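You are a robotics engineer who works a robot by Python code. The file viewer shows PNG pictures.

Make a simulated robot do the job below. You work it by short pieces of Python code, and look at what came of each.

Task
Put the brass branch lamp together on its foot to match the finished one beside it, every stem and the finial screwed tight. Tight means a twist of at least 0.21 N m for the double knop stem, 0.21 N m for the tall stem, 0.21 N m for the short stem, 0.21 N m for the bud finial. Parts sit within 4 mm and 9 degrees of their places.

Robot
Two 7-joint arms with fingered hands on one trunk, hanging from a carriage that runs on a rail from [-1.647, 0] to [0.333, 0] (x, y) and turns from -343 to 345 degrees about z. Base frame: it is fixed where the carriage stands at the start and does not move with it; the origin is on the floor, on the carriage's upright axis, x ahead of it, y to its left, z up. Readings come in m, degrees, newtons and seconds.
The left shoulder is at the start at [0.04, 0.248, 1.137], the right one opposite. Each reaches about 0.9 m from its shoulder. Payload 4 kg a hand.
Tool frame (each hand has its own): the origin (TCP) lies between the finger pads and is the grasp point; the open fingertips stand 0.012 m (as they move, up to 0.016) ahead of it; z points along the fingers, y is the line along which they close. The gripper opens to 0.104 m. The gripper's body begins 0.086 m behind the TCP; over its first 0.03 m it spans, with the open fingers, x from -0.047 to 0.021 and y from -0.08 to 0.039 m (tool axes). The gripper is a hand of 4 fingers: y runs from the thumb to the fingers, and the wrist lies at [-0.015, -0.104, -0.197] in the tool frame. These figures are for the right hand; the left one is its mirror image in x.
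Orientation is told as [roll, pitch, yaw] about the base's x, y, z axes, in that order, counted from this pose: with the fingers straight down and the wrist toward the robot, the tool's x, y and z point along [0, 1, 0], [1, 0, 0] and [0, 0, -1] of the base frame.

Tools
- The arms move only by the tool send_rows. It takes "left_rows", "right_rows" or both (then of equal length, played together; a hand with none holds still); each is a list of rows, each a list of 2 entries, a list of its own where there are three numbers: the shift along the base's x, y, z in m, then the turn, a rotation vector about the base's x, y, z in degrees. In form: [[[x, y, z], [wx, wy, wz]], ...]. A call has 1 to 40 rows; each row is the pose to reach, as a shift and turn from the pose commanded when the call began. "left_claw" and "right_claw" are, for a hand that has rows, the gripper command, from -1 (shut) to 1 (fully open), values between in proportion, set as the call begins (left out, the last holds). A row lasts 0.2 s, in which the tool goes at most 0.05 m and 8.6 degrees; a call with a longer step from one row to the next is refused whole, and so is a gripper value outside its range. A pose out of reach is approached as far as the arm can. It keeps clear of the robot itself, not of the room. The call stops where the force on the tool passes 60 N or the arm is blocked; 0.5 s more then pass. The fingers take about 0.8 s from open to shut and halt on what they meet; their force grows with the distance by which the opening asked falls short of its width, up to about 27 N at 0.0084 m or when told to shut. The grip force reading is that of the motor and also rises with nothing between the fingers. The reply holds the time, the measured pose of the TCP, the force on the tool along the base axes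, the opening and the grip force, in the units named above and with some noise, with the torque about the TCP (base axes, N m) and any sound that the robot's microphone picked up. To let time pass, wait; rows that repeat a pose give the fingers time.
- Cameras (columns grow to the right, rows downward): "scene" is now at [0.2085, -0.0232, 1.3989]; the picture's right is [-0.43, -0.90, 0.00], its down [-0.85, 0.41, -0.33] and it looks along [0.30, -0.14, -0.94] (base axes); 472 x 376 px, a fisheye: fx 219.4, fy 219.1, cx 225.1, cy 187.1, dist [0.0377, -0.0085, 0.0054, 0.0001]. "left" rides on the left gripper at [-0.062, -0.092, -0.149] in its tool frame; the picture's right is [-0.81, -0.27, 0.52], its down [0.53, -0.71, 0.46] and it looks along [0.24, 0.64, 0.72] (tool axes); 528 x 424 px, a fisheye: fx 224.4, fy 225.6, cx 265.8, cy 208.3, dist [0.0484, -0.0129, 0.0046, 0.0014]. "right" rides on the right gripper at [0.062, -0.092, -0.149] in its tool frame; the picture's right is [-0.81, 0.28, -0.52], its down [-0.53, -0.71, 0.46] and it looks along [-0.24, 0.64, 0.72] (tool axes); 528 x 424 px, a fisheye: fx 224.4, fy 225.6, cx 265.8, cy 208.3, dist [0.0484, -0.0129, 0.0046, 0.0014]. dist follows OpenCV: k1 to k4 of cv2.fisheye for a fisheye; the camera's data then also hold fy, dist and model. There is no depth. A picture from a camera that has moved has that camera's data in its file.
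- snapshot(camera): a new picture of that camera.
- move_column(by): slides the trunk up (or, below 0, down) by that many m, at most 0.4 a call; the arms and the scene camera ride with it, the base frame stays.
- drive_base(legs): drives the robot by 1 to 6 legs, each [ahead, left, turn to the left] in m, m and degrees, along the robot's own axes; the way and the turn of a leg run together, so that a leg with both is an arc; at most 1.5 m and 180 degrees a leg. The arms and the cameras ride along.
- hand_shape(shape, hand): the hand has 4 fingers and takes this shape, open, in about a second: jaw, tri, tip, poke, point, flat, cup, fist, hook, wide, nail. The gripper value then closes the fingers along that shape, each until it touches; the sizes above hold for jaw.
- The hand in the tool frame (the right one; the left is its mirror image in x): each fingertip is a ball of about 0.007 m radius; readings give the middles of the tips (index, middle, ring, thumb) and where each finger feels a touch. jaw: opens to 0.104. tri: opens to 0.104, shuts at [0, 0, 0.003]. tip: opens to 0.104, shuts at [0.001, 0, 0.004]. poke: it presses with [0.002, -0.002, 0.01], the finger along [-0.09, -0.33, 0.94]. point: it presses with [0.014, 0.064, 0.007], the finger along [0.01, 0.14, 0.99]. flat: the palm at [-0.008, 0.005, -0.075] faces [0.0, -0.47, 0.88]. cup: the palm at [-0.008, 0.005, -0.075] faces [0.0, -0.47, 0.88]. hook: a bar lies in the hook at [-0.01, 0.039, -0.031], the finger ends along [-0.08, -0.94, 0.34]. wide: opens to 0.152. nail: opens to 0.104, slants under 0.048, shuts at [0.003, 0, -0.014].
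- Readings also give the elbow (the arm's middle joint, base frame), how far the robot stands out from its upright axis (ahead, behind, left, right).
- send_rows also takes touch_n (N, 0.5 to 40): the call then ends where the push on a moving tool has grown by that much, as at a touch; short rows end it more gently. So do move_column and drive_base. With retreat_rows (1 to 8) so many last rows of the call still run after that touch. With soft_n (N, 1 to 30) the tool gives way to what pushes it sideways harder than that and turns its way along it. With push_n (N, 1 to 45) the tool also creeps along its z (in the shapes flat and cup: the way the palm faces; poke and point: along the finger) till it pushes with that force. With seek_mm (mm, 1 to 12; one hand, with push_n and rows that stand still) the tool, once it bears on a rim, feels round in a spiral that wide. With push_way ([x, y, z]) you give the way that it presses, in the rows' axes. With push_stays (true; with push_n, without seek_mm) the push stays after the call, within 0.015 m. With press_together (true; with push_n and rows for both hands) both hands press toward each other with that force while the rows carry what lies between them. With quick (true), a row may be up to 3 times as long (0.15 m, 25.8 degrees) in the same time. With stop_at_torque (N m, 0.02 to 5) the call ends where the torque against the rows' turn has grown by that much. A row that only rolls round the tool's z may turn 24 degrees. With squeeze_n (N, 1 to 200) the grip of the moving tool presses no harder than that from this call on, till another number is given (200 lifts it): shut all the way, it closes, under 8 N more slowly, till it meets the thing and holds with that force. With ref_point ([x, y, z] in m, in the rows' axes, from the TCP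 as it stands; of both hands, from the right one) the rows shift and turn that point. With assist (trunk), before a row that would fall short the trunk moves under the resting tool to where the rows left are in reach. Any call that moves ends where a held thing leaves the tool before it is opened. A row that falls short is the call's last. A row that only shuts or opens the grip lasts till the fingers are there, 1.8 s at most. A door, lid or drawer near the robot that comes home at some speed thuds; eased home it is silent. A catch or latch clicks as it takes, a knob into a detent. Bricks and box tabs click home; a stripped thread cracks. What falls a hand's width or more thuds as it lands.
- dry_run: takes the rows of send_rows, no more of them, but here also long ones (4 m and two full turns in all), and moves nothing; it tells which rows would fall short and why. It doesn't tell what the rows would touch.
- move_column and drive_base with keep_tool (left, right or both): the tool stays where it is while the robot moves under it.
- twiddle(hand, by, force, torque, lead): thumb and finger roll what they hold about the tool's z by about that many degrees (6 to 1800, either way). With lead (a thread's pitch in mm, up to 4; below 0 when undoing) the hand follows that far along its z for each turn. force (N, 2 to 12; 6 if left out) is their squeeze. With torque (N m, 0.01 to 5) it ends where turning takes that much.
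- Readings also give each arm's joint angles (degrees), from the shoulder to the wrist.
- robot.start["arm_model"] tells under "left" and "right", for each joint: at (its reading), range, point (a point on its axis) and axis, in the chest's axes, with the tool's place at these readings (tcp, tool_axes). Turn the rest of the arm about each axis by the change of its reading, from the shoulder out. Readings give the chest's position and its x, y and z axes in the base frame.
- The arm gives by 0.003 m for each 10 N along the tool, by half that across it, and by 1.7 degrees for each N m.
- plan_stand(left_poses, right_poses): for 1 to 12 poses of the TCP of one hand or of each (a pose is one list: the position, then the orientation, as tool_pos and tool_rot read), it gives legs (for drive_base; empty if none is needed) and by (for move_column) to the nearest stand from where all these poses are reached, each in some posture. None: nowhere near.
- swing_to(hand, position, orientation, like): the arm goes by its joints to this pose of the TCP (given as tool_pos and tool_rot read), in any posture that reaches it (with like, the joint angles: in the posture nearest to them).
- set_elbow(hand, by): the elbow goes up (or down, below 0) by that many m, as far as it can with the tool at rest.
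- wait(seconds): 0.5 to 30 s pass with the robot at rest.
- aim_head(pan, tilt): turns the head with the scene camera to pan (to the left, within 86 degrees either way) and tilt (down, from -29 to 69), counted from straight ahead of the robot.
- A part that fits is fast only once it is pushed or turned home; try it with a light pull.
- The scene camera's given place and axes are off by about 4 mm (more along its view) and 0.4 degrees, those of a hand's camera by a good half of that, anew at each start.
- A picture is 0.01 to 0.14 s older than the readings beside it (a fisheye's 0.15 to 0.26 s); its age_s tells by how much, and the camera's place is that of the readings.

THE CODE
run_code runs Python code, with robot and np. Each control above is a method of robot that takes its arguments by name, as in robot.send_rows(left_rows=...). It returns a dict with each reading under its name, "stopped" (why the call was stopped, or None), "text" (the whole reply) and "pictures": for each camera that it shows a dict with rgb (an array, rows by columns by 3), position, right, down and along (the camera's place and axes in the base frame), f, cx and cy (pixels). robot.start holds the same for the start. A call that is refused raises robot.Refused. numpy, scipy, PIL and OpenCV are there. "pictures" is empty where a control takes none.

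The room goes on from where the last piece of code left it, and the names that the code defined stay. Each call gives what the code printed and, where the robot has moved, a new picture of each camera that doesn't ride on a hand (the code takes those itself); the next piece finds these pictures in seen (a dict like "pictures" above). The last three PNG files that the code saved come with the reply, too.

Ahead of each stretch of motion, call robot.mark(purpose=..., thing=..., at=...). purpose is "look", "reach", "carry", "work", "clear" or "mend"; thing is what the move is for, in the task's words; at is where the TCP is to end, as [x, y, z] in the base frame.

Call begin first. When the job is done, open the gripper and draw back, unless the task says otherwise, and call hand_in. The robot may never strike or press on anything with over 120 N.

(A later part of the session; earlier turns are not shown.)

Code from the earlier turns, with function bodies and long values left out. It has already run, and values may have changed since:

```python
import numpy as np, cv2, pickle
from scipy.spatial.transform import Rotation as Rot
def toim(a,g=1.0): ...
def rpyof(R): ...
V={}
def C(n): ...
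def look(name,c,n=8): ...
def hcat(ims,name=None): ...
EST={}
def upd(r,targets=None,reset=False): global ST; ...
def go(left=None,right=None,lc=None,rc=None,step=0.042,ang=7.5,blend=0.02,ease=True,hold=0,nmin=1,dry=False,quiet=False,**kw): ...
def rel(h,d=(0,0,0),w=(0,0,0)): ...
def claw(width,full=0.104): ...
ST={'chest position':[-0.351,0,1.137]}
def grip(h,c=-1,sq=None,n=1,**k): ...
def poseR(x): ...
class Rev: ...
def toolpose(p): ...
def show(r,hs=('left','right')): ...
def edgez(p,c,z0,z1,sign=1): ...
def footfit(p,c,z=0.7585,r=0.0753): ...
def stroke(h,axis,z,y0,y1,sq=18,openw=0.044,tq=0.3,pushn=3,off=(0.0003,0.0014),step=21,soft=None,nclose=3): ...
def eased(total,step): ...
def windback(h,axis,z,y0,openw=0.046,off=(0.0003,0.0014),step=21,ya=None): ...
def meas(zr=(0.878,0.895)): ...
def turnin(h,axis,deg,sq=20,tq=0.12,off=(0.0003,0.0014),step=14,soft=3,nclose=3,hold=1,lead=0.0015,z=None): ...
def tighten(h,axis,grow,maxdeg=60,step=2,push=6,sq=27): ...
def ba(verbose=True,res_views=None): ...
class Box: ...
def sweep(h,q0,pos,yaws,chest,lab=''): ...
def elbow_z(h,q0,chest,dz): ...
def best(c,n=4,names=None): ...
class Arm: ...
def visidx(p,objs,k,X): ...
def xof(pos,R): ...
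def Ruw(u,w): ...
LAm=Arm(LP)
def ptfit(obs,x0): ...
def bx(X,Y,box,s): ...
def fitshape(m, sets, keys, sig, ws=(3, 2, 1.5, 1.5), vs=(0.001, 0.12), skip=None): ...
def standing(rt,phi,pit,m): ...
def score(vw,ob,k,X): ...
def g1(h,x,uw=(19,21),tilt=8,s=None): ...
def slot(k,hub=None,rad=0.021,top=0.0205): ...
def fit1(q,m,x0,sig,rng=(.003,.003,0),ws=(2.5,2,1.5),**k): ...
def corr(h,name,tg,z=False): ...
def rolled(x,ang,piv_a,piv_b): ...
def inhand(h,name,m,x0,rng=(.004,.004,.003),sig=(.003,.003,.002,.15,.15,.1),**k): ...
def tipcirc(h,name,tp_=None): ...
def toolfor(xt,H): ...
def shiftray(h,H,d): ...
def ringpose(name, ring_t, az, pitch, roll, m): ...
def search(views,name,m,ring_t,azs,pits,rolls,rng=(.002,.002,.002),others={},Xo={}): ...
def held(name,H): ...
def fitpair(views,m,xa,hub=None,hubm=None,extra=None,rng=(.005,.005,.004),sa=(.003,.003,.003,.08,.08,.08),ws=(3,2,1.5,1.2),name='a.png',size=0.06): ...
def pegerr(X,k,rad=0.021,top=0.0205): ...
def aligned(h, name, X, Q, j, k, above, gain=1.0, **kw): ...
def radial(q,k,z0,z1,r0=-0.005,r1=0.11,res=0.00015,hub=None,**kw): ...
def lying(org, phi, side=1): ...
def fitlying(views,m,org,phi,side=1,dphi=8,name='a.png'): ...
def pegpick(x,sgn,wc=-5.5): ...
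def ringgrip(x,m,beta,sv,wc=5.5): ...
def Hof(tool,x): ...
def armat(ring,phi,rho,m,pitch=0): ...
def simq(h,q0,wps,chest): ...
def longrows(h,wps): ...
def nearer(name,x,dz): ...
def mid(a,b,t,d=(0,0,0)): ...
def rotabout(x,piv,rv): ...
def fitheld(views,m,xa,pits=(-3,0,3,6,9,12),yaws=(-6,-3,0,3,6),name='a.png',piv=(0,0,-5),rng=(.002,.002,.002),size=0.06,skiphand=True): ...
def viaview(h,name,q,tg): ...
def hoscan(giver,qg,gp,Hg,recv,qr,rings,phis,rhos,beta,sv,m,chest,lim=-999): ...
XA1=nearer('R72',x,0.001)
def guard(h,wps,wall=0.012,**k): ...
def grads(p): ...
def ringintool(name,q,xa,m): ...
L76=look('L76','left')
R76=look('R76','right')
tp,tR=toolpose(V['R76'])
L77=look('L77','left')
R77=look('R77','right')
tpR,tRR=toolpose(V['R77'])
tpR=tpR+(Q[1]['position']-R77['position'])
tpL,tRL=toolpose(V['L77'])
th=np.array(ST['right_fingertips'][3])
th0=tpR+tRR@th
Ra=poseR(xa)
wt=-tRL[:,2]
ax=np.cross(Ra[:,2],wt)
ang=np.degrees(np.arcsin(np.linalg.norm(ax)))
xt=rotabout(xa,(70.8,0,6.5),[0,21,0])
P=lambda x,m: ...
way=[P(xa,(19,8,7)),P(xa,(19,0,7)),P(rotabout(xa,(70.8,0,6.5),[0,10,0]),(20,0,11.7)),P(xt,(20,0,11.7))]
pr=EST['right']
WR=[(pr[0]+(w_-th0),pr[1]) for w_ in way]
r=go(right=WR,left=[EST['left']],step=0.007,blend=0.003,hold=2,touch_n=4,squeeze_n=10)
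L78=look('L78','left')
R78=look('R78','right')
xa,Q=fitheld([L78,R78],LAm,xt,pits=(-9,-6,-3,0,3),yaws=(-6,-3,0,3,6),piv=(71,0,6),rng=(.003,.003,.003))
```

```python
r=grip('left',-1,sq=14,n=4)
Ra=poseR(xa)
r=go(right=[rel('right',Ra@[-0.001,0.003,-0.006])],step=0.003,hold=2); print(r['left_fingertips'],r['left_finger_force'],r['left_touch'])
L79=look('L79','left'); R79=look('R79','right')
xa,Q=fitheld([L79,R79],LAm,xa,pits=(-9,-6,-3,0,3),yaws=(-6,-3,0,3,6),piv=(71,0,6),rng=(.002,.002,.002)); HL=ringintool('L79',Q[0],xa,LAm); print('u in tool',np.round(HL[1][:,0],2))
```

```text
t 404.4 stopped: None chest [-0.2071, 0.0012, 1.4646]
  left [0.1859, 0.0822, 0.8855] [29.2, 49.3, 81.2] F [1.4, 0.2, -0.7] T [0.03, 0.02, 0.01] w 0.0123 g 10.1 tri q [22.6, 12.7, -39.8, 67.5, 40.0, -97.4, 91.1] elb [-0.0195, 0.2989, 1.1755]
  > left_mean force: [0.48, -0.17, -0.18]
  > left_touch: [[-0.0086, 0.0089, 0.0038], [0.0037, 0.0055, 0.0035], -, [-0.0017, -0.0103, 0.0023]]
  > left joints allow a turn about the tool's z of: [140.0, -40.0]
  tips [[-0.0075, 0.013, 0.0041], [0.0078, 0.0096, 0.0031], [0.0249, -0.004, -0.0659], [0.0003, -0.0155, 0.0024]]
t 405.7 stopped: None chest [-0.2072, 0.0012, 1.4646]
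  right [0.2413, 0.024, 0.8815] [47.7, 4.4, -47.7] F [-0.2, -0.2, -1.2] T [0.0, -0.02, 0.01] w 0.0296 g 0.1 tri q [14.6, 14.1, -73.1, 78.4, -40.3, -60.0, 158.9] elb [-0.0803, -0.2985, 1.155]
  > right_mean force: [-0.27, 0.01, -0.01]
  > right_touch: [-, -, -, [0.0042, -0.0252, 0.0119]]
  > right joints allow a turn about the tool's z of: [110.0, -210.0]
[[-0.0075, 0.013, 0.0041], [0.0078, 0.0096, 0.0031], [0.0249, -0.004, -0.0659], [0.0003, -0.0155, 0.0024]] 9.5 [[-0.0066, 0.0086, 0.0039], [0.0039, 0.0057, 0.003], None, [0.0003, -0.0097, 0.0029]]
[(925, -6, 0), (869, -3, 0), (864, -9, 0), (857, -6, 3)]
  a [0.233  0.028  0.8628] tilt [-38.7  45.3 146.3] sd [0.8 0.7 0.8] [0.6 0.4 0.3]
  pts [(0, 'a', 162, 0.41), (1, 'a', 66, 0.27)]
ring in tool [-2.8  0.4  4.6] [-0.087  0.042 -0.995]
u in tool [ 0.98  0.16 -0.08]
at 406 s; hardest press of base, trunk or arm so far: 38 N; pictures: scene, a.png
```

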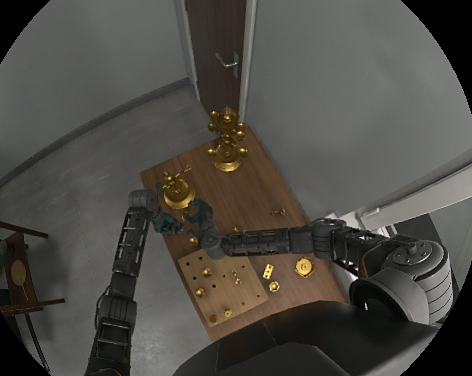

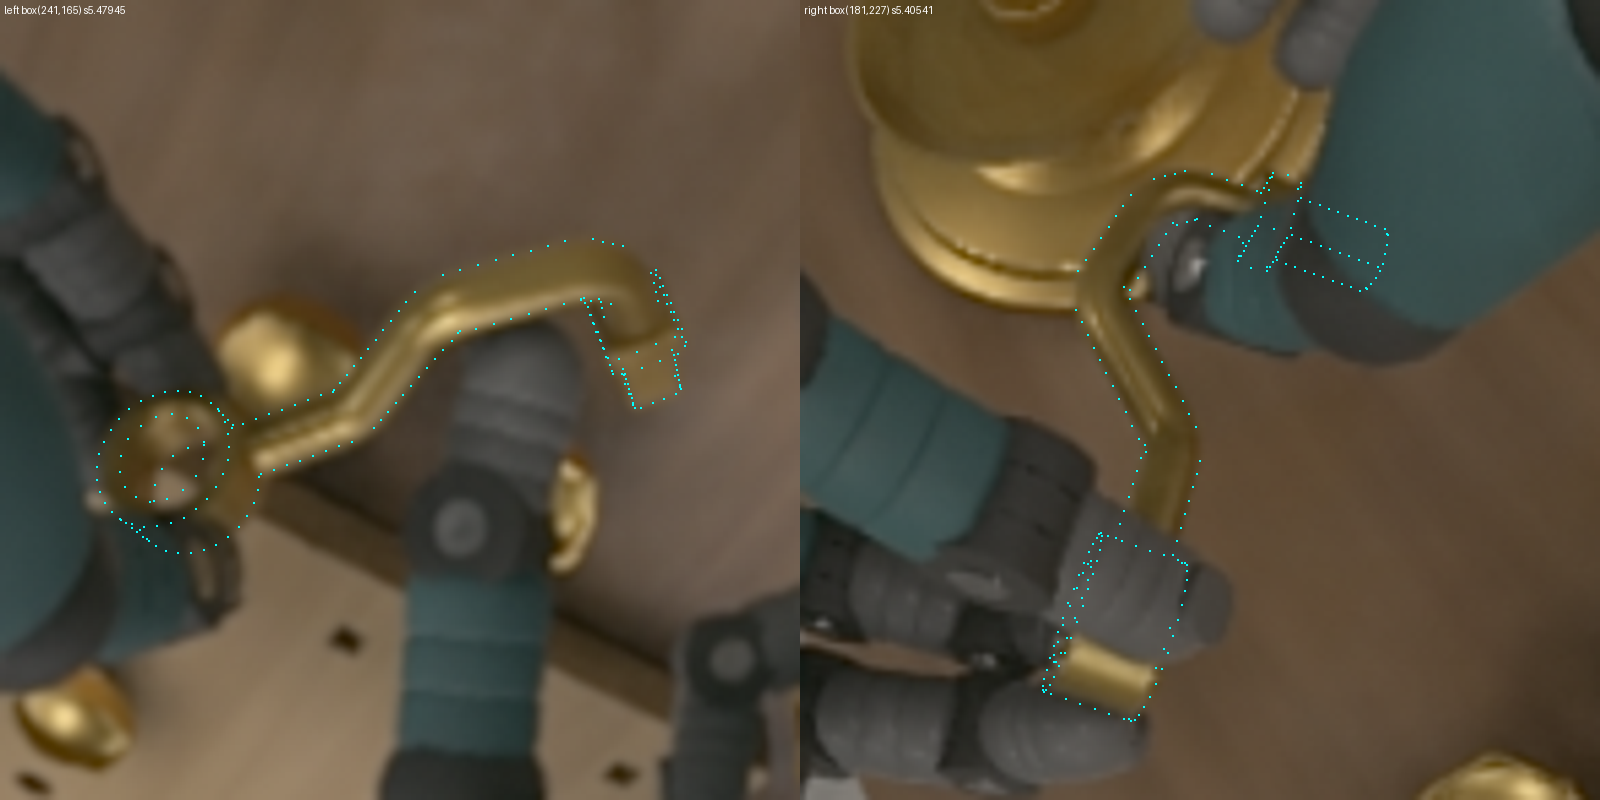

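```python
Hg0=Hof(toolpose(V['R73']),XA1)
print('R grip: arm axes in tool',np.round(Hg0[1],2),np.round(Hg0[0]*1e3,1))
xs=rotabout(xa,(70.8,0,6.5),[0,-12,0])
def blendR(Ra_,Rb_,t): return Rot.from_rotvec(t*Rot.from_matrix(Rb_@Ra_.T).as_rotvec()).as_matrix()@Ra_
def pegtool(x,R,wc=-5.5): return (x[:3]+poseR(x)@[0,0,wc/1e3]-0.0035*R[:,2],R)
full=toolfor(xs,Hg0); print(rpyof(full[1]),np.round(Rot.from_matrix(full[1]@EST['right'][1].T).as_rotvec(degrees=True)@poseR(xs),1))
for t in(1,0.8):
    tg=pegtool(xs,blendR(EST['right'][1],full[1],t)); print(tg[0]); guard('right',[tg])
# the hand-over again, for the left hand as it stands and a grip angle of 52 degrees
for beta in(52,):
    tL_=EST['left']; b=np.radians(beta); u=tL_[1]@[np.sin(b),np.cos(b),0]; Rn=Ruw(u,-tL_[1][:,2]); xn=xof(tL_[0]+0.0035*tL_[1][:,2]-Rn@[0.0708,0,0.006],Rn)
    g=toolfor(xn,Hg0); print(g[0],rpyof(g[1])); guard('right',[g])
```

```text
R grip: arm axes in tool [[-0.    0.16  0.99]
 [-1.    0.03 -0.01]
 [-0.04 -0.99  0.16]] [ 5.8 -1.5  7.4]
[ 37.3123  18.0091 -53.6207] [  8.7 -12.6   8.3]
[0.2158 0.0174 0.8563]
right clr [0.068 0.119 0.261] q [ 13.  15. -69.  82. -20. -61. 150.] elb [-0.082 -0.306  1.156] margin j7 13 min|j6| 60
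[0.2157 0.0175 0.8562]
right clr [0.068 0.119 0.267] q [ 13.  15. -70.  82. -25. -61. 152.] elb [-0.084 -0.305  1.155] margin j7 13 min|j6| 60
[0.2138 0.0144 0.8968] [ 45.5264 -13.8016 -55.6509]
right clr [0.076 0.106 0.274] q [ 12.   8. -77.  74. -54. -81. 158.] elb [-0.094 -0.262  1.147] margin j7 13 min|j6| 60
at 406 s; hardest press of base, trunk or arm so far: 38 N; pictures: none, as the robot has not moved
```

```python
import inspect
look('R80','right'); look('L80','left'); look('S80','scene')
hcat([toim(C('L80')['rgb'],1.3).resize((1056,848)),toim(C('R80')['rgb'],1.3).resize((1056,848))],'a.png')
toim(C('S80')['rgb'],1.3).resize((944,752)).save('b.png')
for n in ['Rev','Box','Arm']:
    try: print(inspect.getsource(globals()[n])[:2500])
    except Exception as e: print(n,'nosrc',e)
```

```text
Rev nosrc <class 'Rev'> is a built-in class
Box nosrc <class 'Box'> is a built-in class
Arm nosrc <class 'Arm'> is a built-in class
at 406 s; hardest press of base, trunk or arm so far: 38 N; pictures: b.png
```

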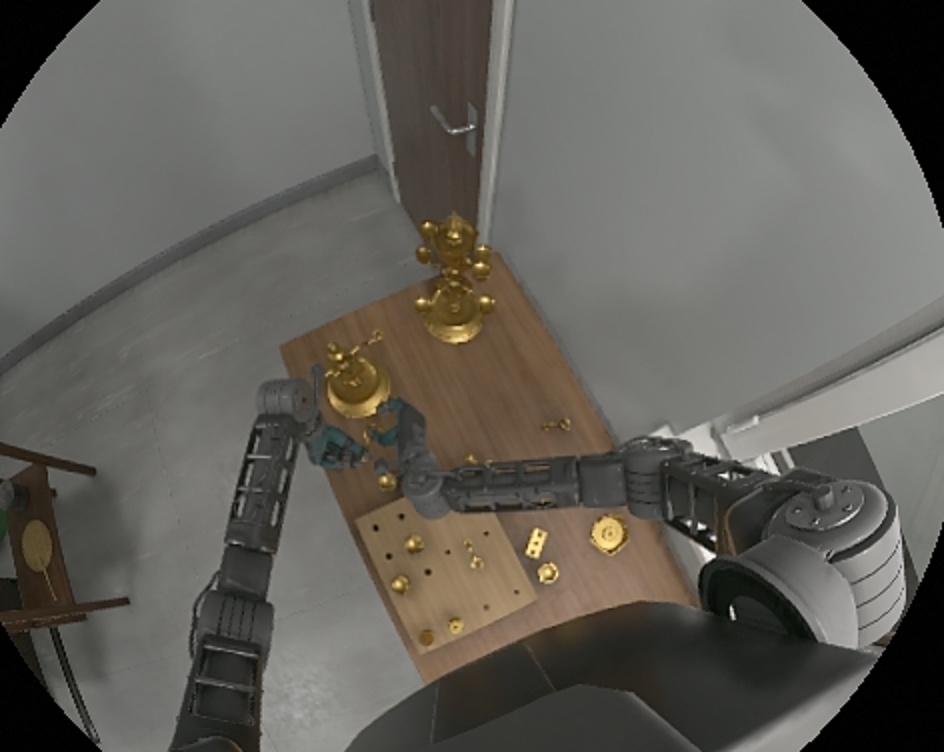

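View /tmp/a.png

```text
The path /tmp/a.png does not exist. Please provide a valid path.
```

```python
import os; print(os.getcwd())
xa_n,Q=fitheld([C('L80'),C('R80')],LAm,xa,pits=(-3,0,3),yaws=(-3,0,3),piv=(70.8,0,6),name='c.png')
print(xa_n, np.round(poseR(xa_n),3))
```

```text
/workdir/runs/start0
[(946, 0, 0), (922, 3, -3), (920, 0, -3), (869, 3, 0)]
  a [0.2331 0.028  0.863 ] tilt [-38.8  45.2 146.5] sd [0.8 0.7 0.8] [0.6 0.5 0.3]
  pts [(0, 'a', 151, 0.4), (1, 'a', 60, 0.24)]
[ 0.2331  0.028   0.863  -0.6763  0.7897  2.5565] [[-0.731 -0.192  0.655]
 [ 0.64  -0.525  0.561]
 [ 0.236  0.829  0.506]]
at 406 s; hardest press of base, trunk or arm so far: 38 N; pictures: c.png
```

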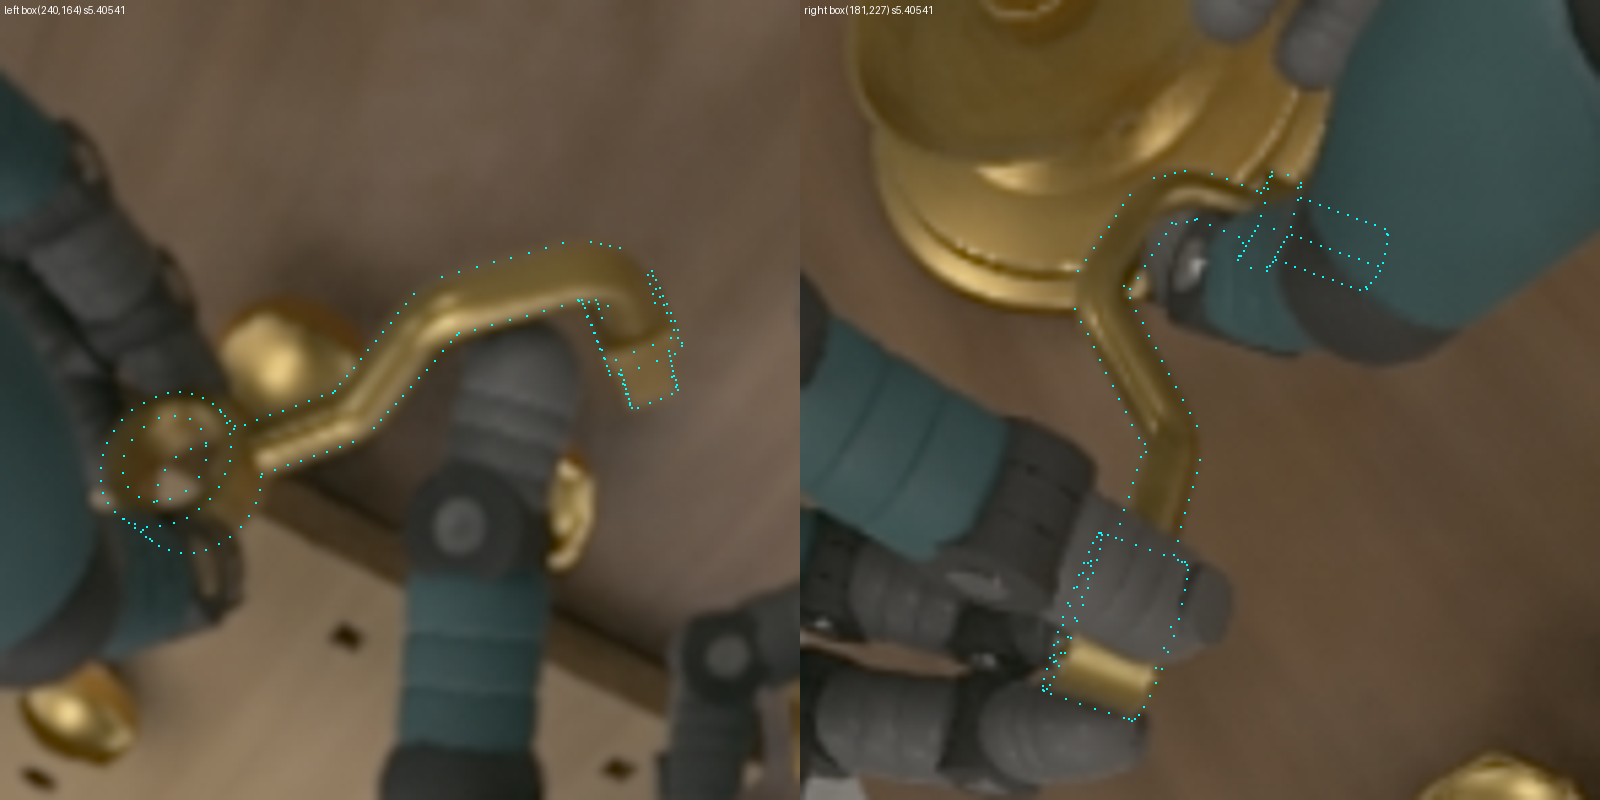

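```python
tg=pegtool(xs, blendR(EST['right'][1], toolfor(xs,Hg0)[1], 0.9))
print(tg[0], rpyof(tg[1]))
guard('right',[tg])
robot.mark(purpose="mend",thing="long arm in the left hand",at=[float(x) for x in tg[0]])
r=go(right=[tg],step=0.008,ang=3,hold=2)
look('R81','right'); look('L81','left')
xa1,Q=fitheld([C('L81'),C('R81')],LAm,xs,pits=(-9,-6,-3,0,3,6,9),yaws=(-3,0,3),piv=(70.8,0,6),name='c.png')
H=Hof(toolpose(V['R81']),xa1); print('peg in right',np.round((H[0]+H[1]@[0,0,-0.0055])*1e3,1)); print(np.round(H[1],2))
ringintool('L81',Q[0],xa1,LAm)
```

```text
[0.2157 0.0175 0.8562] [ 38.4493  16.7007 -52.8934]
right clr [0.068 0.119 0.264] q [ 13.  15. -69.  82. -22. -61. 151.] elb [-0.083 -0.306  1.155] margin j7 13 min|j6| 60
t 407.6 stopped: None chest [-0.2083, -0.0001, 1.463]
  right [0.2166, 0.0184, 0.8554] [38.5, 16.5, -53.1] F [0.0, 1.0, 0.4] T [-0.01, 0.02, 0.01] w 0.0296 g 0.0 tri q [13.7, 15.0, -69.6, 81.6, -22.4, -61.3, 151.0] elb [-0.083, -0.305, 1.1527]
  > right_mean force: [-0.55, 0.13, 0.26]
  > right joints allow a turn about the tool's z of: [100.0, -210.0]
[(1141, 6, -3), (1138, 3, 3), (1130, 3, 0), (1114, 6, 0)]
  a [0.2251 0.024  0.8597] tilt [-32.4  51.2 142.1] sd [0.7 0.7 0.8] [0.5 0.4 0.3]
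  pts [(0, 'a', 148, 0.35), (1, 'a', 140, 0.31)]
peg in right [ 7.6 -0.7  3.6]
[[-0.06  0.16  0.99]
 [-1.    0.05 -0.07]
 [-0.07 -0.99  0.16]]
ring in tool [-1.6 -0.8  3.7] [-0.204  0.001 -0.979]
at 408 s; hardest press of base, trunk or arm so far: 38 N; pictures: scene, c.png
```

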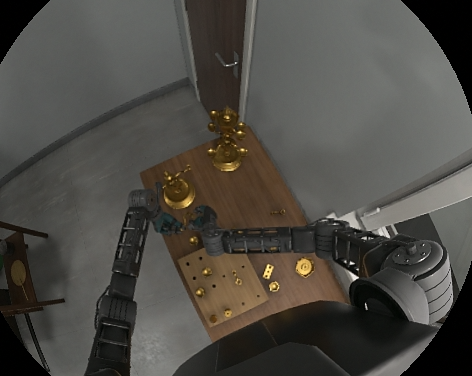

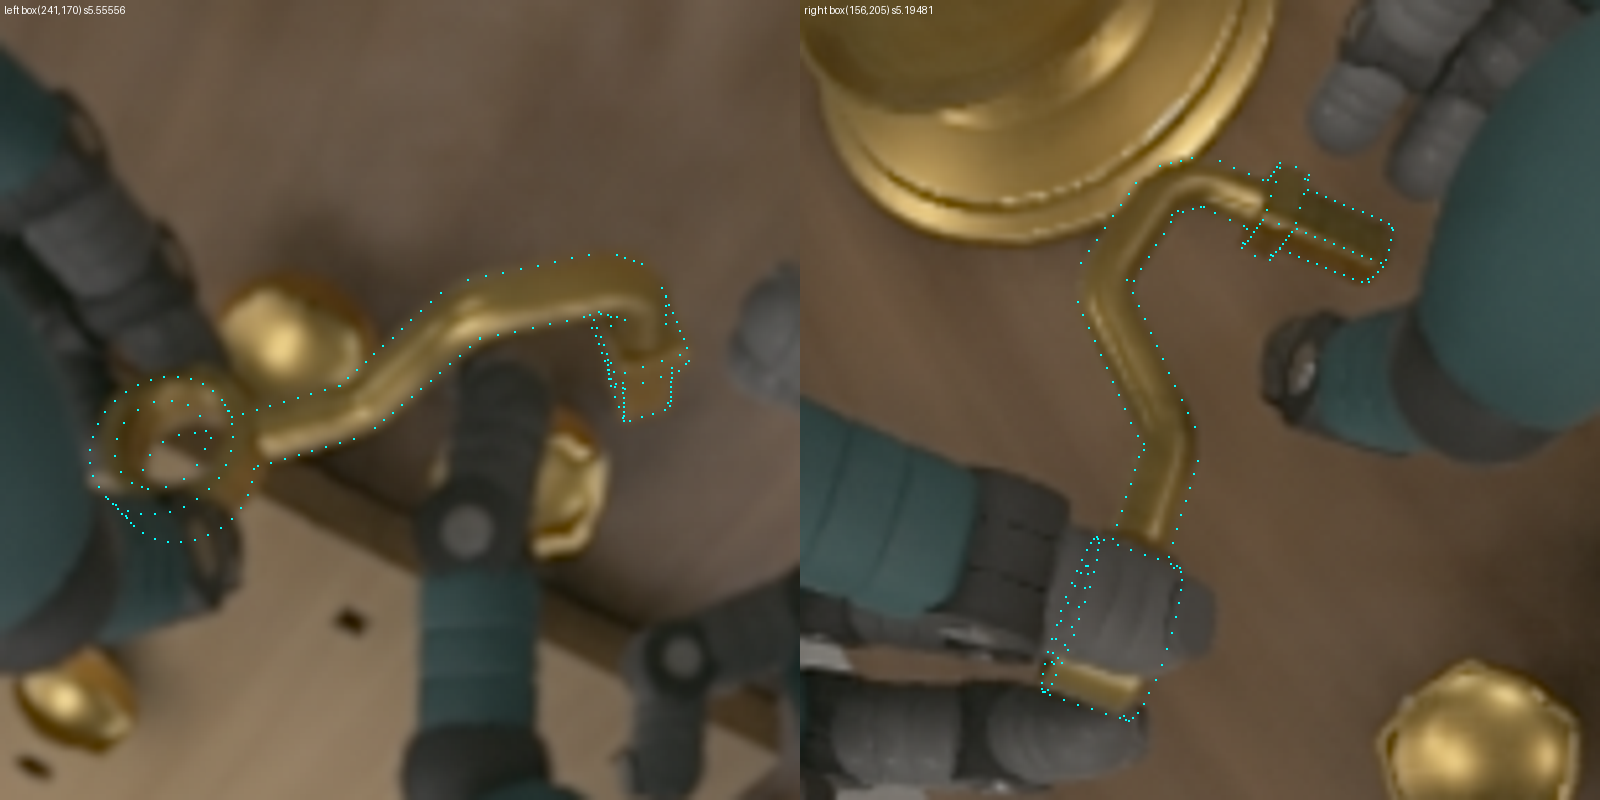

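```python
Rr=EST['right'][1]
tg=(EST['right'][0]+Rr@np.array([0.0063,-0.0007,-0.0005]),Rr)
r=go(right=[tg],step=0.008,ang=3,quiet=True)
r=grip('right',-1,sq=10,n=2)
look('R82','right'); look('L82','left')
xa2,Q=fitheld([C('L82'),C('R82')],LAm,xa1,pits=(-6,-3,0,3,6),yaws=(-3,0,3),piv=(70.8,0,6),name='c.png')
Hg=Hof(toolpose(V['R82']),xa2); print('peg in right',np.round((Hg[0]+Hg[1]@[0,0,-0.0055])*1e3,1)); print(np.round(Hg[1],2))
ringintool('L82',Q[0],xa2,LAm); print(r['right_touch'],r['left_touch'])
```

```text
t 410.3 stopped: None chest [-0.2082, -0.0001, 1.463]
  right [0.2194, 0.0199, 0.8599] [38.5, 16.4, -53.0] F [1.4, -1.3, 0.7] T [0.03, 0.0, -0.02] w 0.0034 g 10.0 tri q [14.0, 14.6, -69.4, 81.8, -22.0, -61.7, 150.4] elb [-0.0829, -0.3021, 1.1545]
  > right_mean force: [0.39, -0.76, 0.09]
  > right_touch: [[0.0077, 0.0039, 0.0035], [-0.0076, 0.003, 0.0037], -, [0.0, -0.0043, 0.0024]]
  > right joints allow a turn about the tool's z of: [100.0, -210.0]
  tips [[0.0081, 0.0094, 0.005], [-0.0075, 0.0082, 0.0043], [-0.0247, -0.0069, -0.0621], [-0.0004, -0.0104, 0.0031]]
[(1017, 0, -3), (970, 0, 0), (956, 0, 3), (945, -3, 3)]
  a [0.2256 0.0231 0.8604] tilt [-34.5  53.  140.3] sd [0.8 0.7 0.9] [0.7 0.6 0.3]
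  pts [(0, 'a', 118, 0.36), (1, 'a', 90, 0.24)]
peg in right [0.9 0.5 1.3]
[[-0.06  0.2   0.98]
 [-1.    0.02 -0.07]
 [-0.03 -0.98  0.2 ]]
ring in tool [-2.8  1.2  5.3] [-0.216  0.045 -0.975]
[[0.0077, 0.0039, 0.0035], [-0.0076, 0.003, 0.0037], None, [0.0, -0.0043, 0.0024]] [[-0.0057, 0.0095, 0.0038], [0.0052, 0.0062, 0.0036], None, [0.0003, -0.0095, 0.0037]]
at 410 s; hardest press of base, trunk or arm so far: 38 N; pictures: scene, c.png
```

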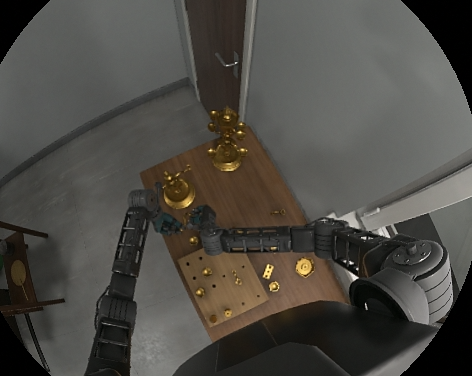

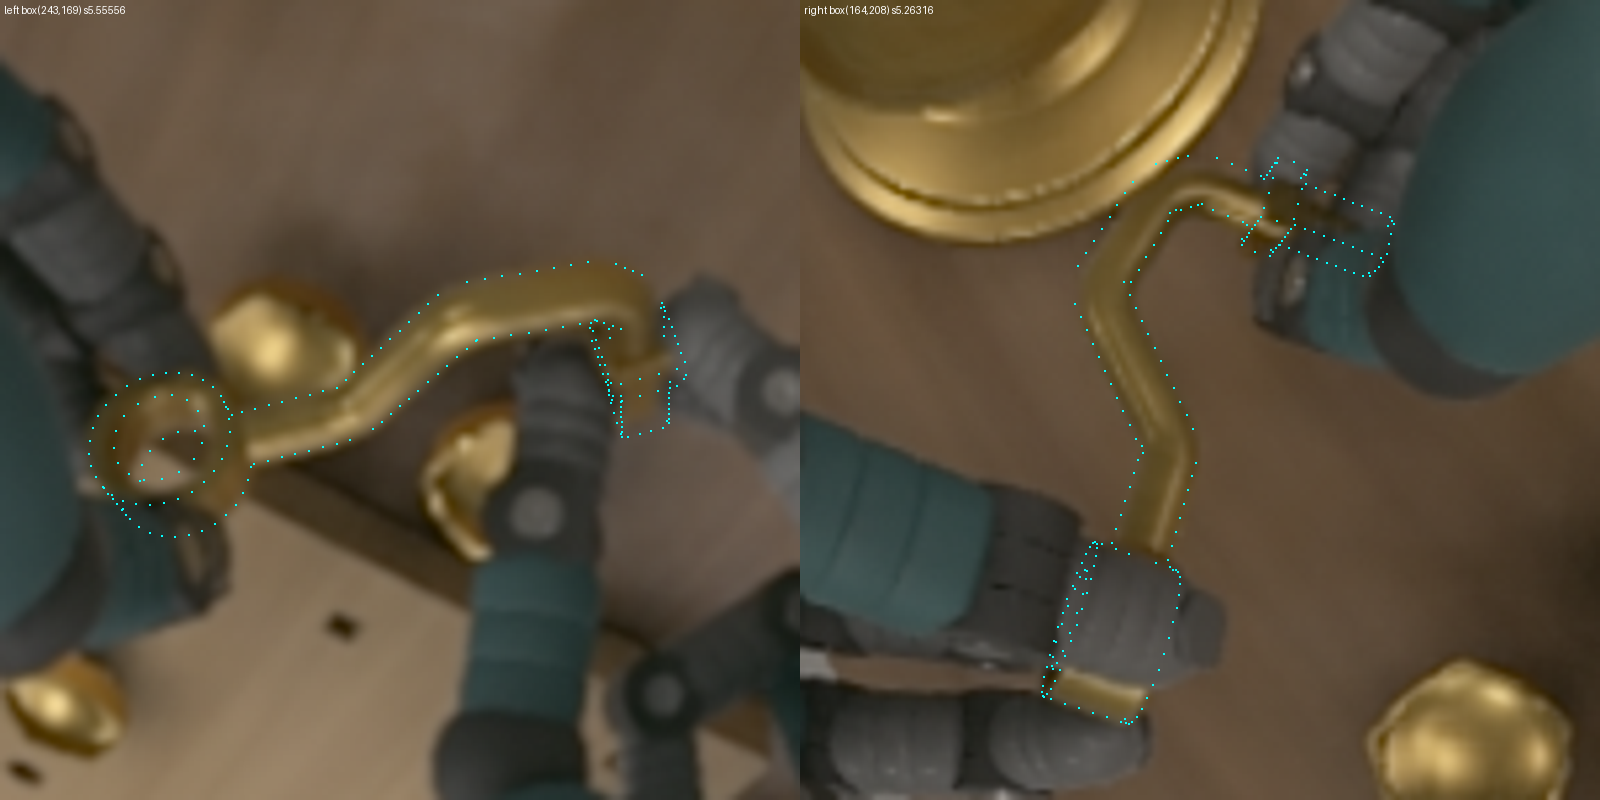

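```python
Ra=poseR(xa2); yl=Ra.T@EST['left'][1][:,1]; print('left y in arm',yl)
sv=np.sign(yl[1])
def armfor(tool,m,beta,sv,wc=5.5):
    x0=np.zeros(6); g=ringgrip(x0,m,beta,sv,wc); H=Hof(g,x0); return xof(tool[0]+tool[1]@H[0],tool[1]@H[1])
xt=armfor(EST['left'],LAm,52,sv)
tg=toolfor(xt,Hg); print(tg[0],rpyof(tg[1]))
guard('right',[tg])
r=grip('left',claw(0.038))
r=go(right=[tg],step=0.012,ang=5,hold=2)
look('R83','right'); look('L83','left')
xa3,Q=fitheld([C('L83'),C('R83')],LAm,held('R83',Hg),pits=(-6,-3,0,3,6),yaws=(-3,0,3),name='c.png')
Hg=Hof(toolpose(V['R83']),xa3); print('peg in right',np.round((Hg[0]+Hg[1]@[0,0,-0.0055])*1e3,1)); print(np.round(Hg[1],2))
H=ringintool('L83',Q[0],xa3,LAm); print(r['right_touch'],r['left_touch']); print(np.round(H[1],2))
```

```text
left y in arm [ 0.2055 -0.9775  0.0469]
[0.2162 0.0175 0.8926] [ 48.2065 -10.8613 -57.8108]
right clr [0.071 0.101 0.266] q [ 13.   7. -78.  72. -53. -80. 163.] elb [-0.09  -0.259  1.147] margin j7 9 min|j6| 62
t 411.6 stopped: None chest [-0.2082, -0.0001, 1.463]
  left [0.1858, 0.082, 0.8856] [29.1, 49.3, 81.1] F [0.5, 0.3, 0.3] T [-0.01, 0.02, 0.02] w 0.0379 g 0.1 tri q [22.5, 12.7, -39.8, 67.8, 40.0, -97.6, 91.2] elb [-0.0198, 0.3008, 1.179]
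  > left_mean force: [-0.37, 0.61, 0.14]
  > left joints allow a turn about the tool's z of: [140.0, -40.0]
  tips [[-0.008, 0.0262, 0.0036], [0.0078, 0.026, 0.0039], [0.0244, -0.0076, -0.0558], [-0.0005, -0.0271, 0.0032]]
t 413.7 stopped: None chest [-0.2082, -0.0001, 1.4635]
  right [0.216, 0.0172, 0.8911] [48.1, -10.8, -57.8] F [-0.4, -0.7, 0.0] T [-0.05, -0.02, 0.03] w 0.0044 g 9.5 tri q [12.7, 6.9, -77.7, 72.0, -52.6, -80.2, 162.3] elb [-0.0964, -0.257, 1.1492]
  > right_mean force: [0.11, -0.21, -0.9]
  > right_touch: [[0.0076, 0.004, 0.0037], [-0.0099, 0.003, 0.0037], -, [0.0, -0.0064, 0.0027]]
  > right joints allow a turn about the tool's z of: [60.0, -200.0]
[(978, 3, 0), (968, 3, -3), (940, 3, 3), (910, 0, 0)]
  a [0.2226 0.0208 0.8945] tilt [-40.6  36.7 120.7] sd [0.8 0.7 0.8] [0.4 0.5 0.3]
  pts [(0, 'a', 121, 0.39), (1, 'a', 113, 0.37)]
peg in right [2.1 1.2 1.8]
[[-0.1   0.18  0.98]
 [-0.99  0.01 -0.11]
 [-0.03 -0.98  0.18]]
ring in tool [-1.4  2.5  4.7] [ 0.045  0.007 -0.999]
Traceback (most recent call last):
  File "code177", line 13, in <module>
    H=ringintool('L83',Q[0],xa3,LAm); print(r['right_touch'],r['left_touch']); print(np.round(H[1],2))
                                                             ~^^^^^^^^^^^^^^
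KeyError: 'left_touch'
at 414 s; hardest press of base, trunk or arm so far: 38 N; pictures: scene, c.png
```

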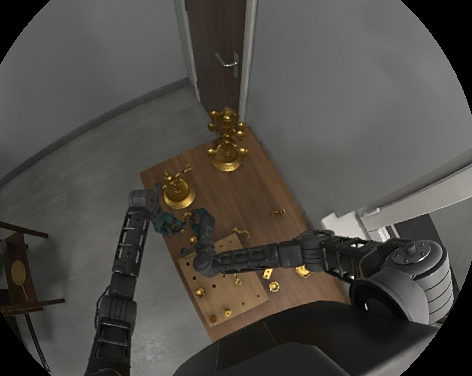

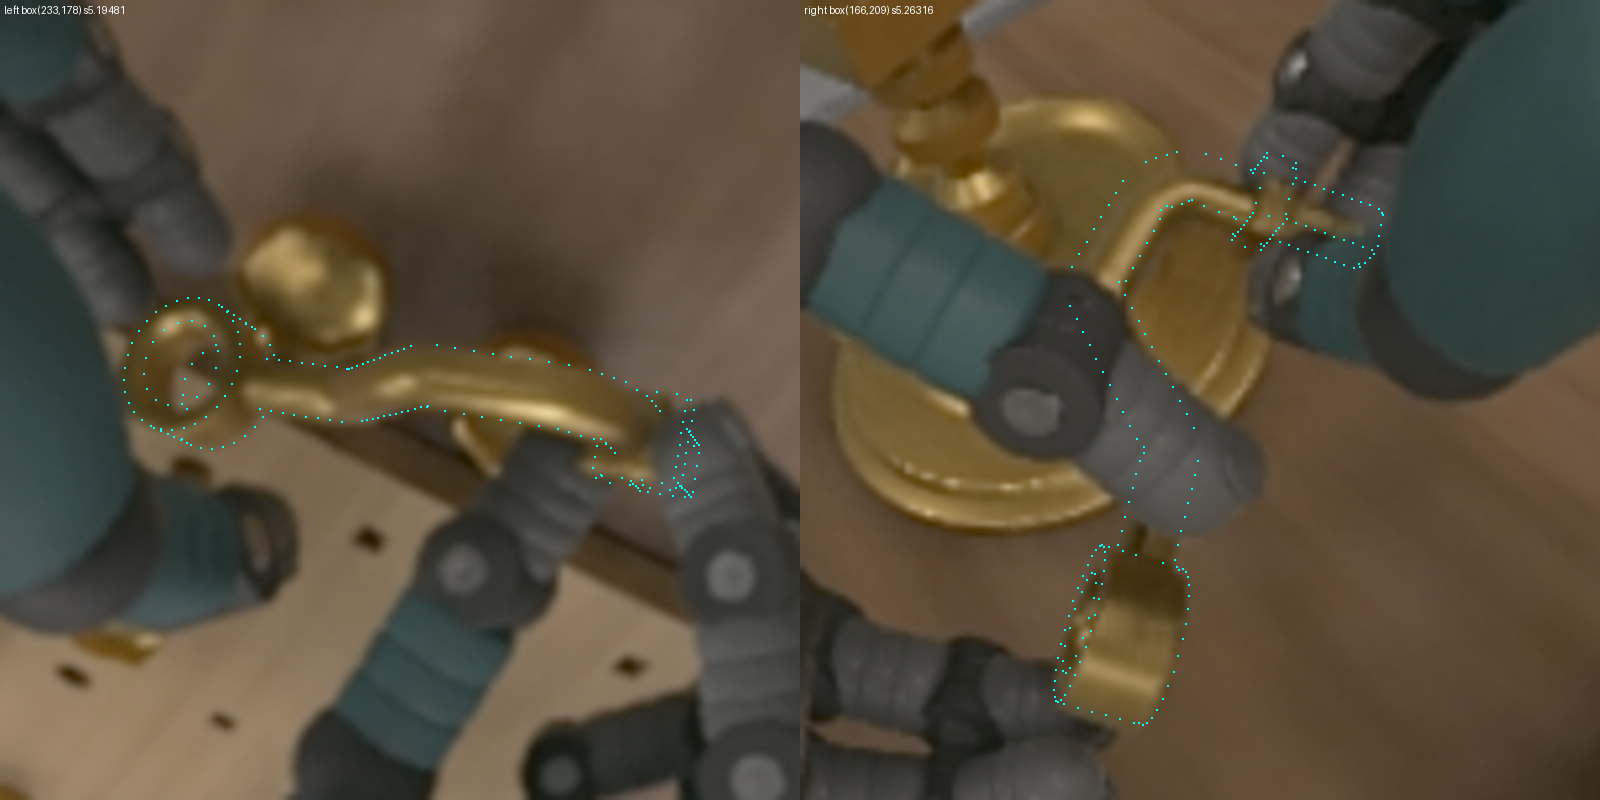

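```python
Rl=EST['left'][1]
tg=(EST['left'][0]+Rl@np.array([-0.0017,0.0016,0.002]),Rl)
r=go(left=[tg],step=0.008,ang=3,quiet=True)
r=grip('left',-1,sq=10,n=2)
def circ3(tp):
    a,b,c=[np.array(tp[i][:2])*1e3 for i in (0,1,3)]
    A=2*np.array([b-a,c-a]); B=np.array([b@b-a@a,c@c-a@a]); x=np.linalg.solve(A,B); return np.round(x,1),round(np.linalg.norm(x-a),1)
print(circ3(r['left_fingertips']))
look('R84','right'); look('L84','left')
xa4,Q=fitheld([C('L84'),C('R84')],LAm,held('R84',Hg),pits=(-3,0,3),yaws=(-3,0,3),name='c.png')
H=ringintool('L84',Q[0],xa4,LAm); print(np.round(H[1],2))
```

```text
t 416.2 stopped: None chest [-0.2082, -0.0001, 1.4635]
  left [0.1861, 0.0803, 0.8833] [29.2, 49.3, 81.2] F [0.1, 0.4, -0.3] T [-0.01, -0.01, -0.01] w 0.0107 g 8.4 tri q [22.7, 12.4, -40.0, 66.9, 39.9, -97.1, 91.0] elb [-0.0184, 0.2965, 1.1745]
  > left_mean force: [-0.06, 0.07, -0.3]
  > left_touch: [[-0.0056, 0.0049, 0.0037], [0.0074, 0.0076, 0.0046], -, [0.0013, -0.0104, 0.0034]]
  > left joints allow a turn about the tool's z of: [140.0, -40.0]
  tips [[-0.0095, 0.0092, 0.0035], [0.0083, 0.0128, 0.0043], [0.0248, -0.007, -0.0622], [-0.0002, -0.0163, 0.0028]]
(array([ 1.8, -1.1]), np.float64(15.3))
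[(862, 0, 3), (820, 3, 3), (819, 0, 0), (806, 3, -3)]
  a [0.2223 0.0214 0.8942] tilt [-40.4  36.3 124.1] sd [0.8 0.7 0.8] [0.5 0.6 0.3]
  pts [(0, 'a', 89, 0.36), (1, 'a', 89, 0.27)]
ring in tool [ 1.9 -1.8  3.2] [ 0.051 -0.001 -0.999]
[[ 0.82  0.57  0.05]
 [ 0.57 -0.82 -0.  ]
 [ 0.04  0.03 -1.  ]]
at 416 s; hardest press of base, trunk or arm so far: 38 N; pictures: scene, c.png
```

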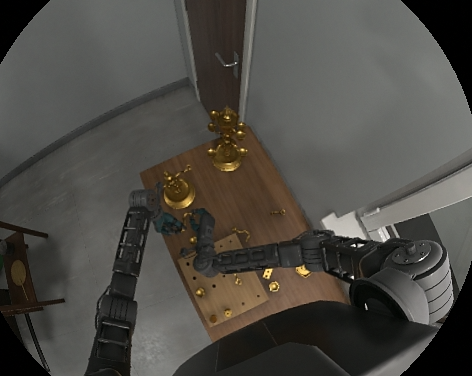

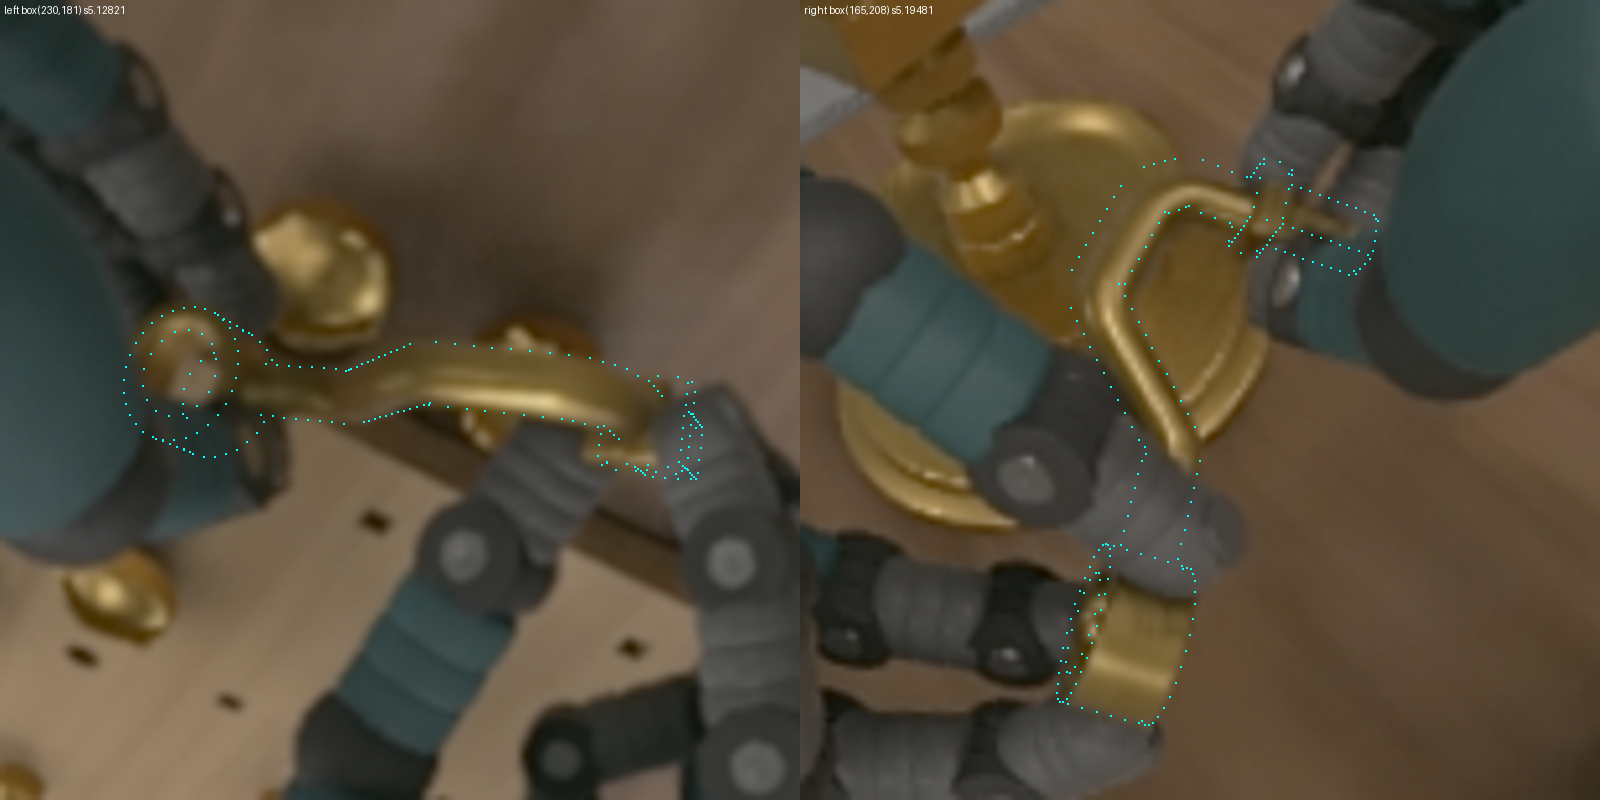

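```python
z=[[[0,0,0],[0,0,0]]]*2
r=robot.send_rows(left_rows=z,right_rows=z,left_claw=-1,right_claw=claw(0.03),squeeze_n=11.5); upd(r); show(r)
print(r['left_fingertips'],circ3(r['left_fingertips']))
look('R85','right'); look('L85','left')
xa5,Q=fitheld([C('L85'),C('R85')],LAm,xa4,pits=(-9,-6,-3,0,3),yaws=(-3,0,3),piv=(70.8,0,6),name='c.png')
H=ringintool('L85',Q[0],xa5,LAm); print(np.round(H[1],2))
```

```text
t 417.6 stopped: None chest [-0.2082, -0.0001, 1.4635]
  left [0.1861, 0.0802, 0.8833] [29.2, 49.3, 81.2] F [-1.1, -0.9, -0.3] T [0.03, 0.0, 0.02] w 0.0108 g 11.4 tri q [22.7, 12.3, -40.0, 66.9, 39.9, -97.1, 91.0] elb [-0.0184, 0.2965, 1.1745]
  right [0.2161, 0.0171, 0.8913] [48.0, -10.6, -57.8] F [0.8, -0.4, -0.4] T [-0.02, -0.01, 0.0] w 0.0323 g 0.0 tri q [12.7, 6.9, -77.7, 72.1, -52.6, -80.1, 162.3] elb [-0.0964, -0.257, 1.1492]
  > left_mean force: [-0.06, -0.13, -0.13]
  > left_touch: [[-0.0063, 0.0036, 0.0037], [0.0063, 0.0094, 0.0038], -, [0.0012, -0.0111, 0.0027]]
  > right_mean force: [0.06, -0.02, -0.02]
  > left joints allow a turn about the tool's z of: [140.0, -40.0]
  > right joints allow a turn about the tool's z of: [60.0, -200.0]
[[-0.0094, 0.0081, 0.0042], [0.0083, 0.0128, 0.0043], [0.0254, -0.0039, -0.0655], [-0.0002, -0.0163, 0.0028]] (array([ 2.6, -1.3]), np.float64(15.2))
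[(1060, 0, 0), (988, 3, 0), (963, -3, 0), (928, 0, 3)]
  a [0.2212 0.0233 0.8923] tilt [-39.3  35.7 122.9] sd [0.8 0.7 0.8] [0.3 0.4 0.3]
  pts [(0, 'a', 111, 0.33), (1, 'a', 129, 0.37)]
ring in tool [2.5 1.8 2.4] [ 0.054 -0.021 -0.998]
[[ 0.81  0.59  0.05]
 [ 0.59 -0.81 -0.02]
 [ 0.03  0.05 -1.  ]]
at 418 s; hardest press of base, trunk or arm so far: 38 N; pictures: scene, c.png
```

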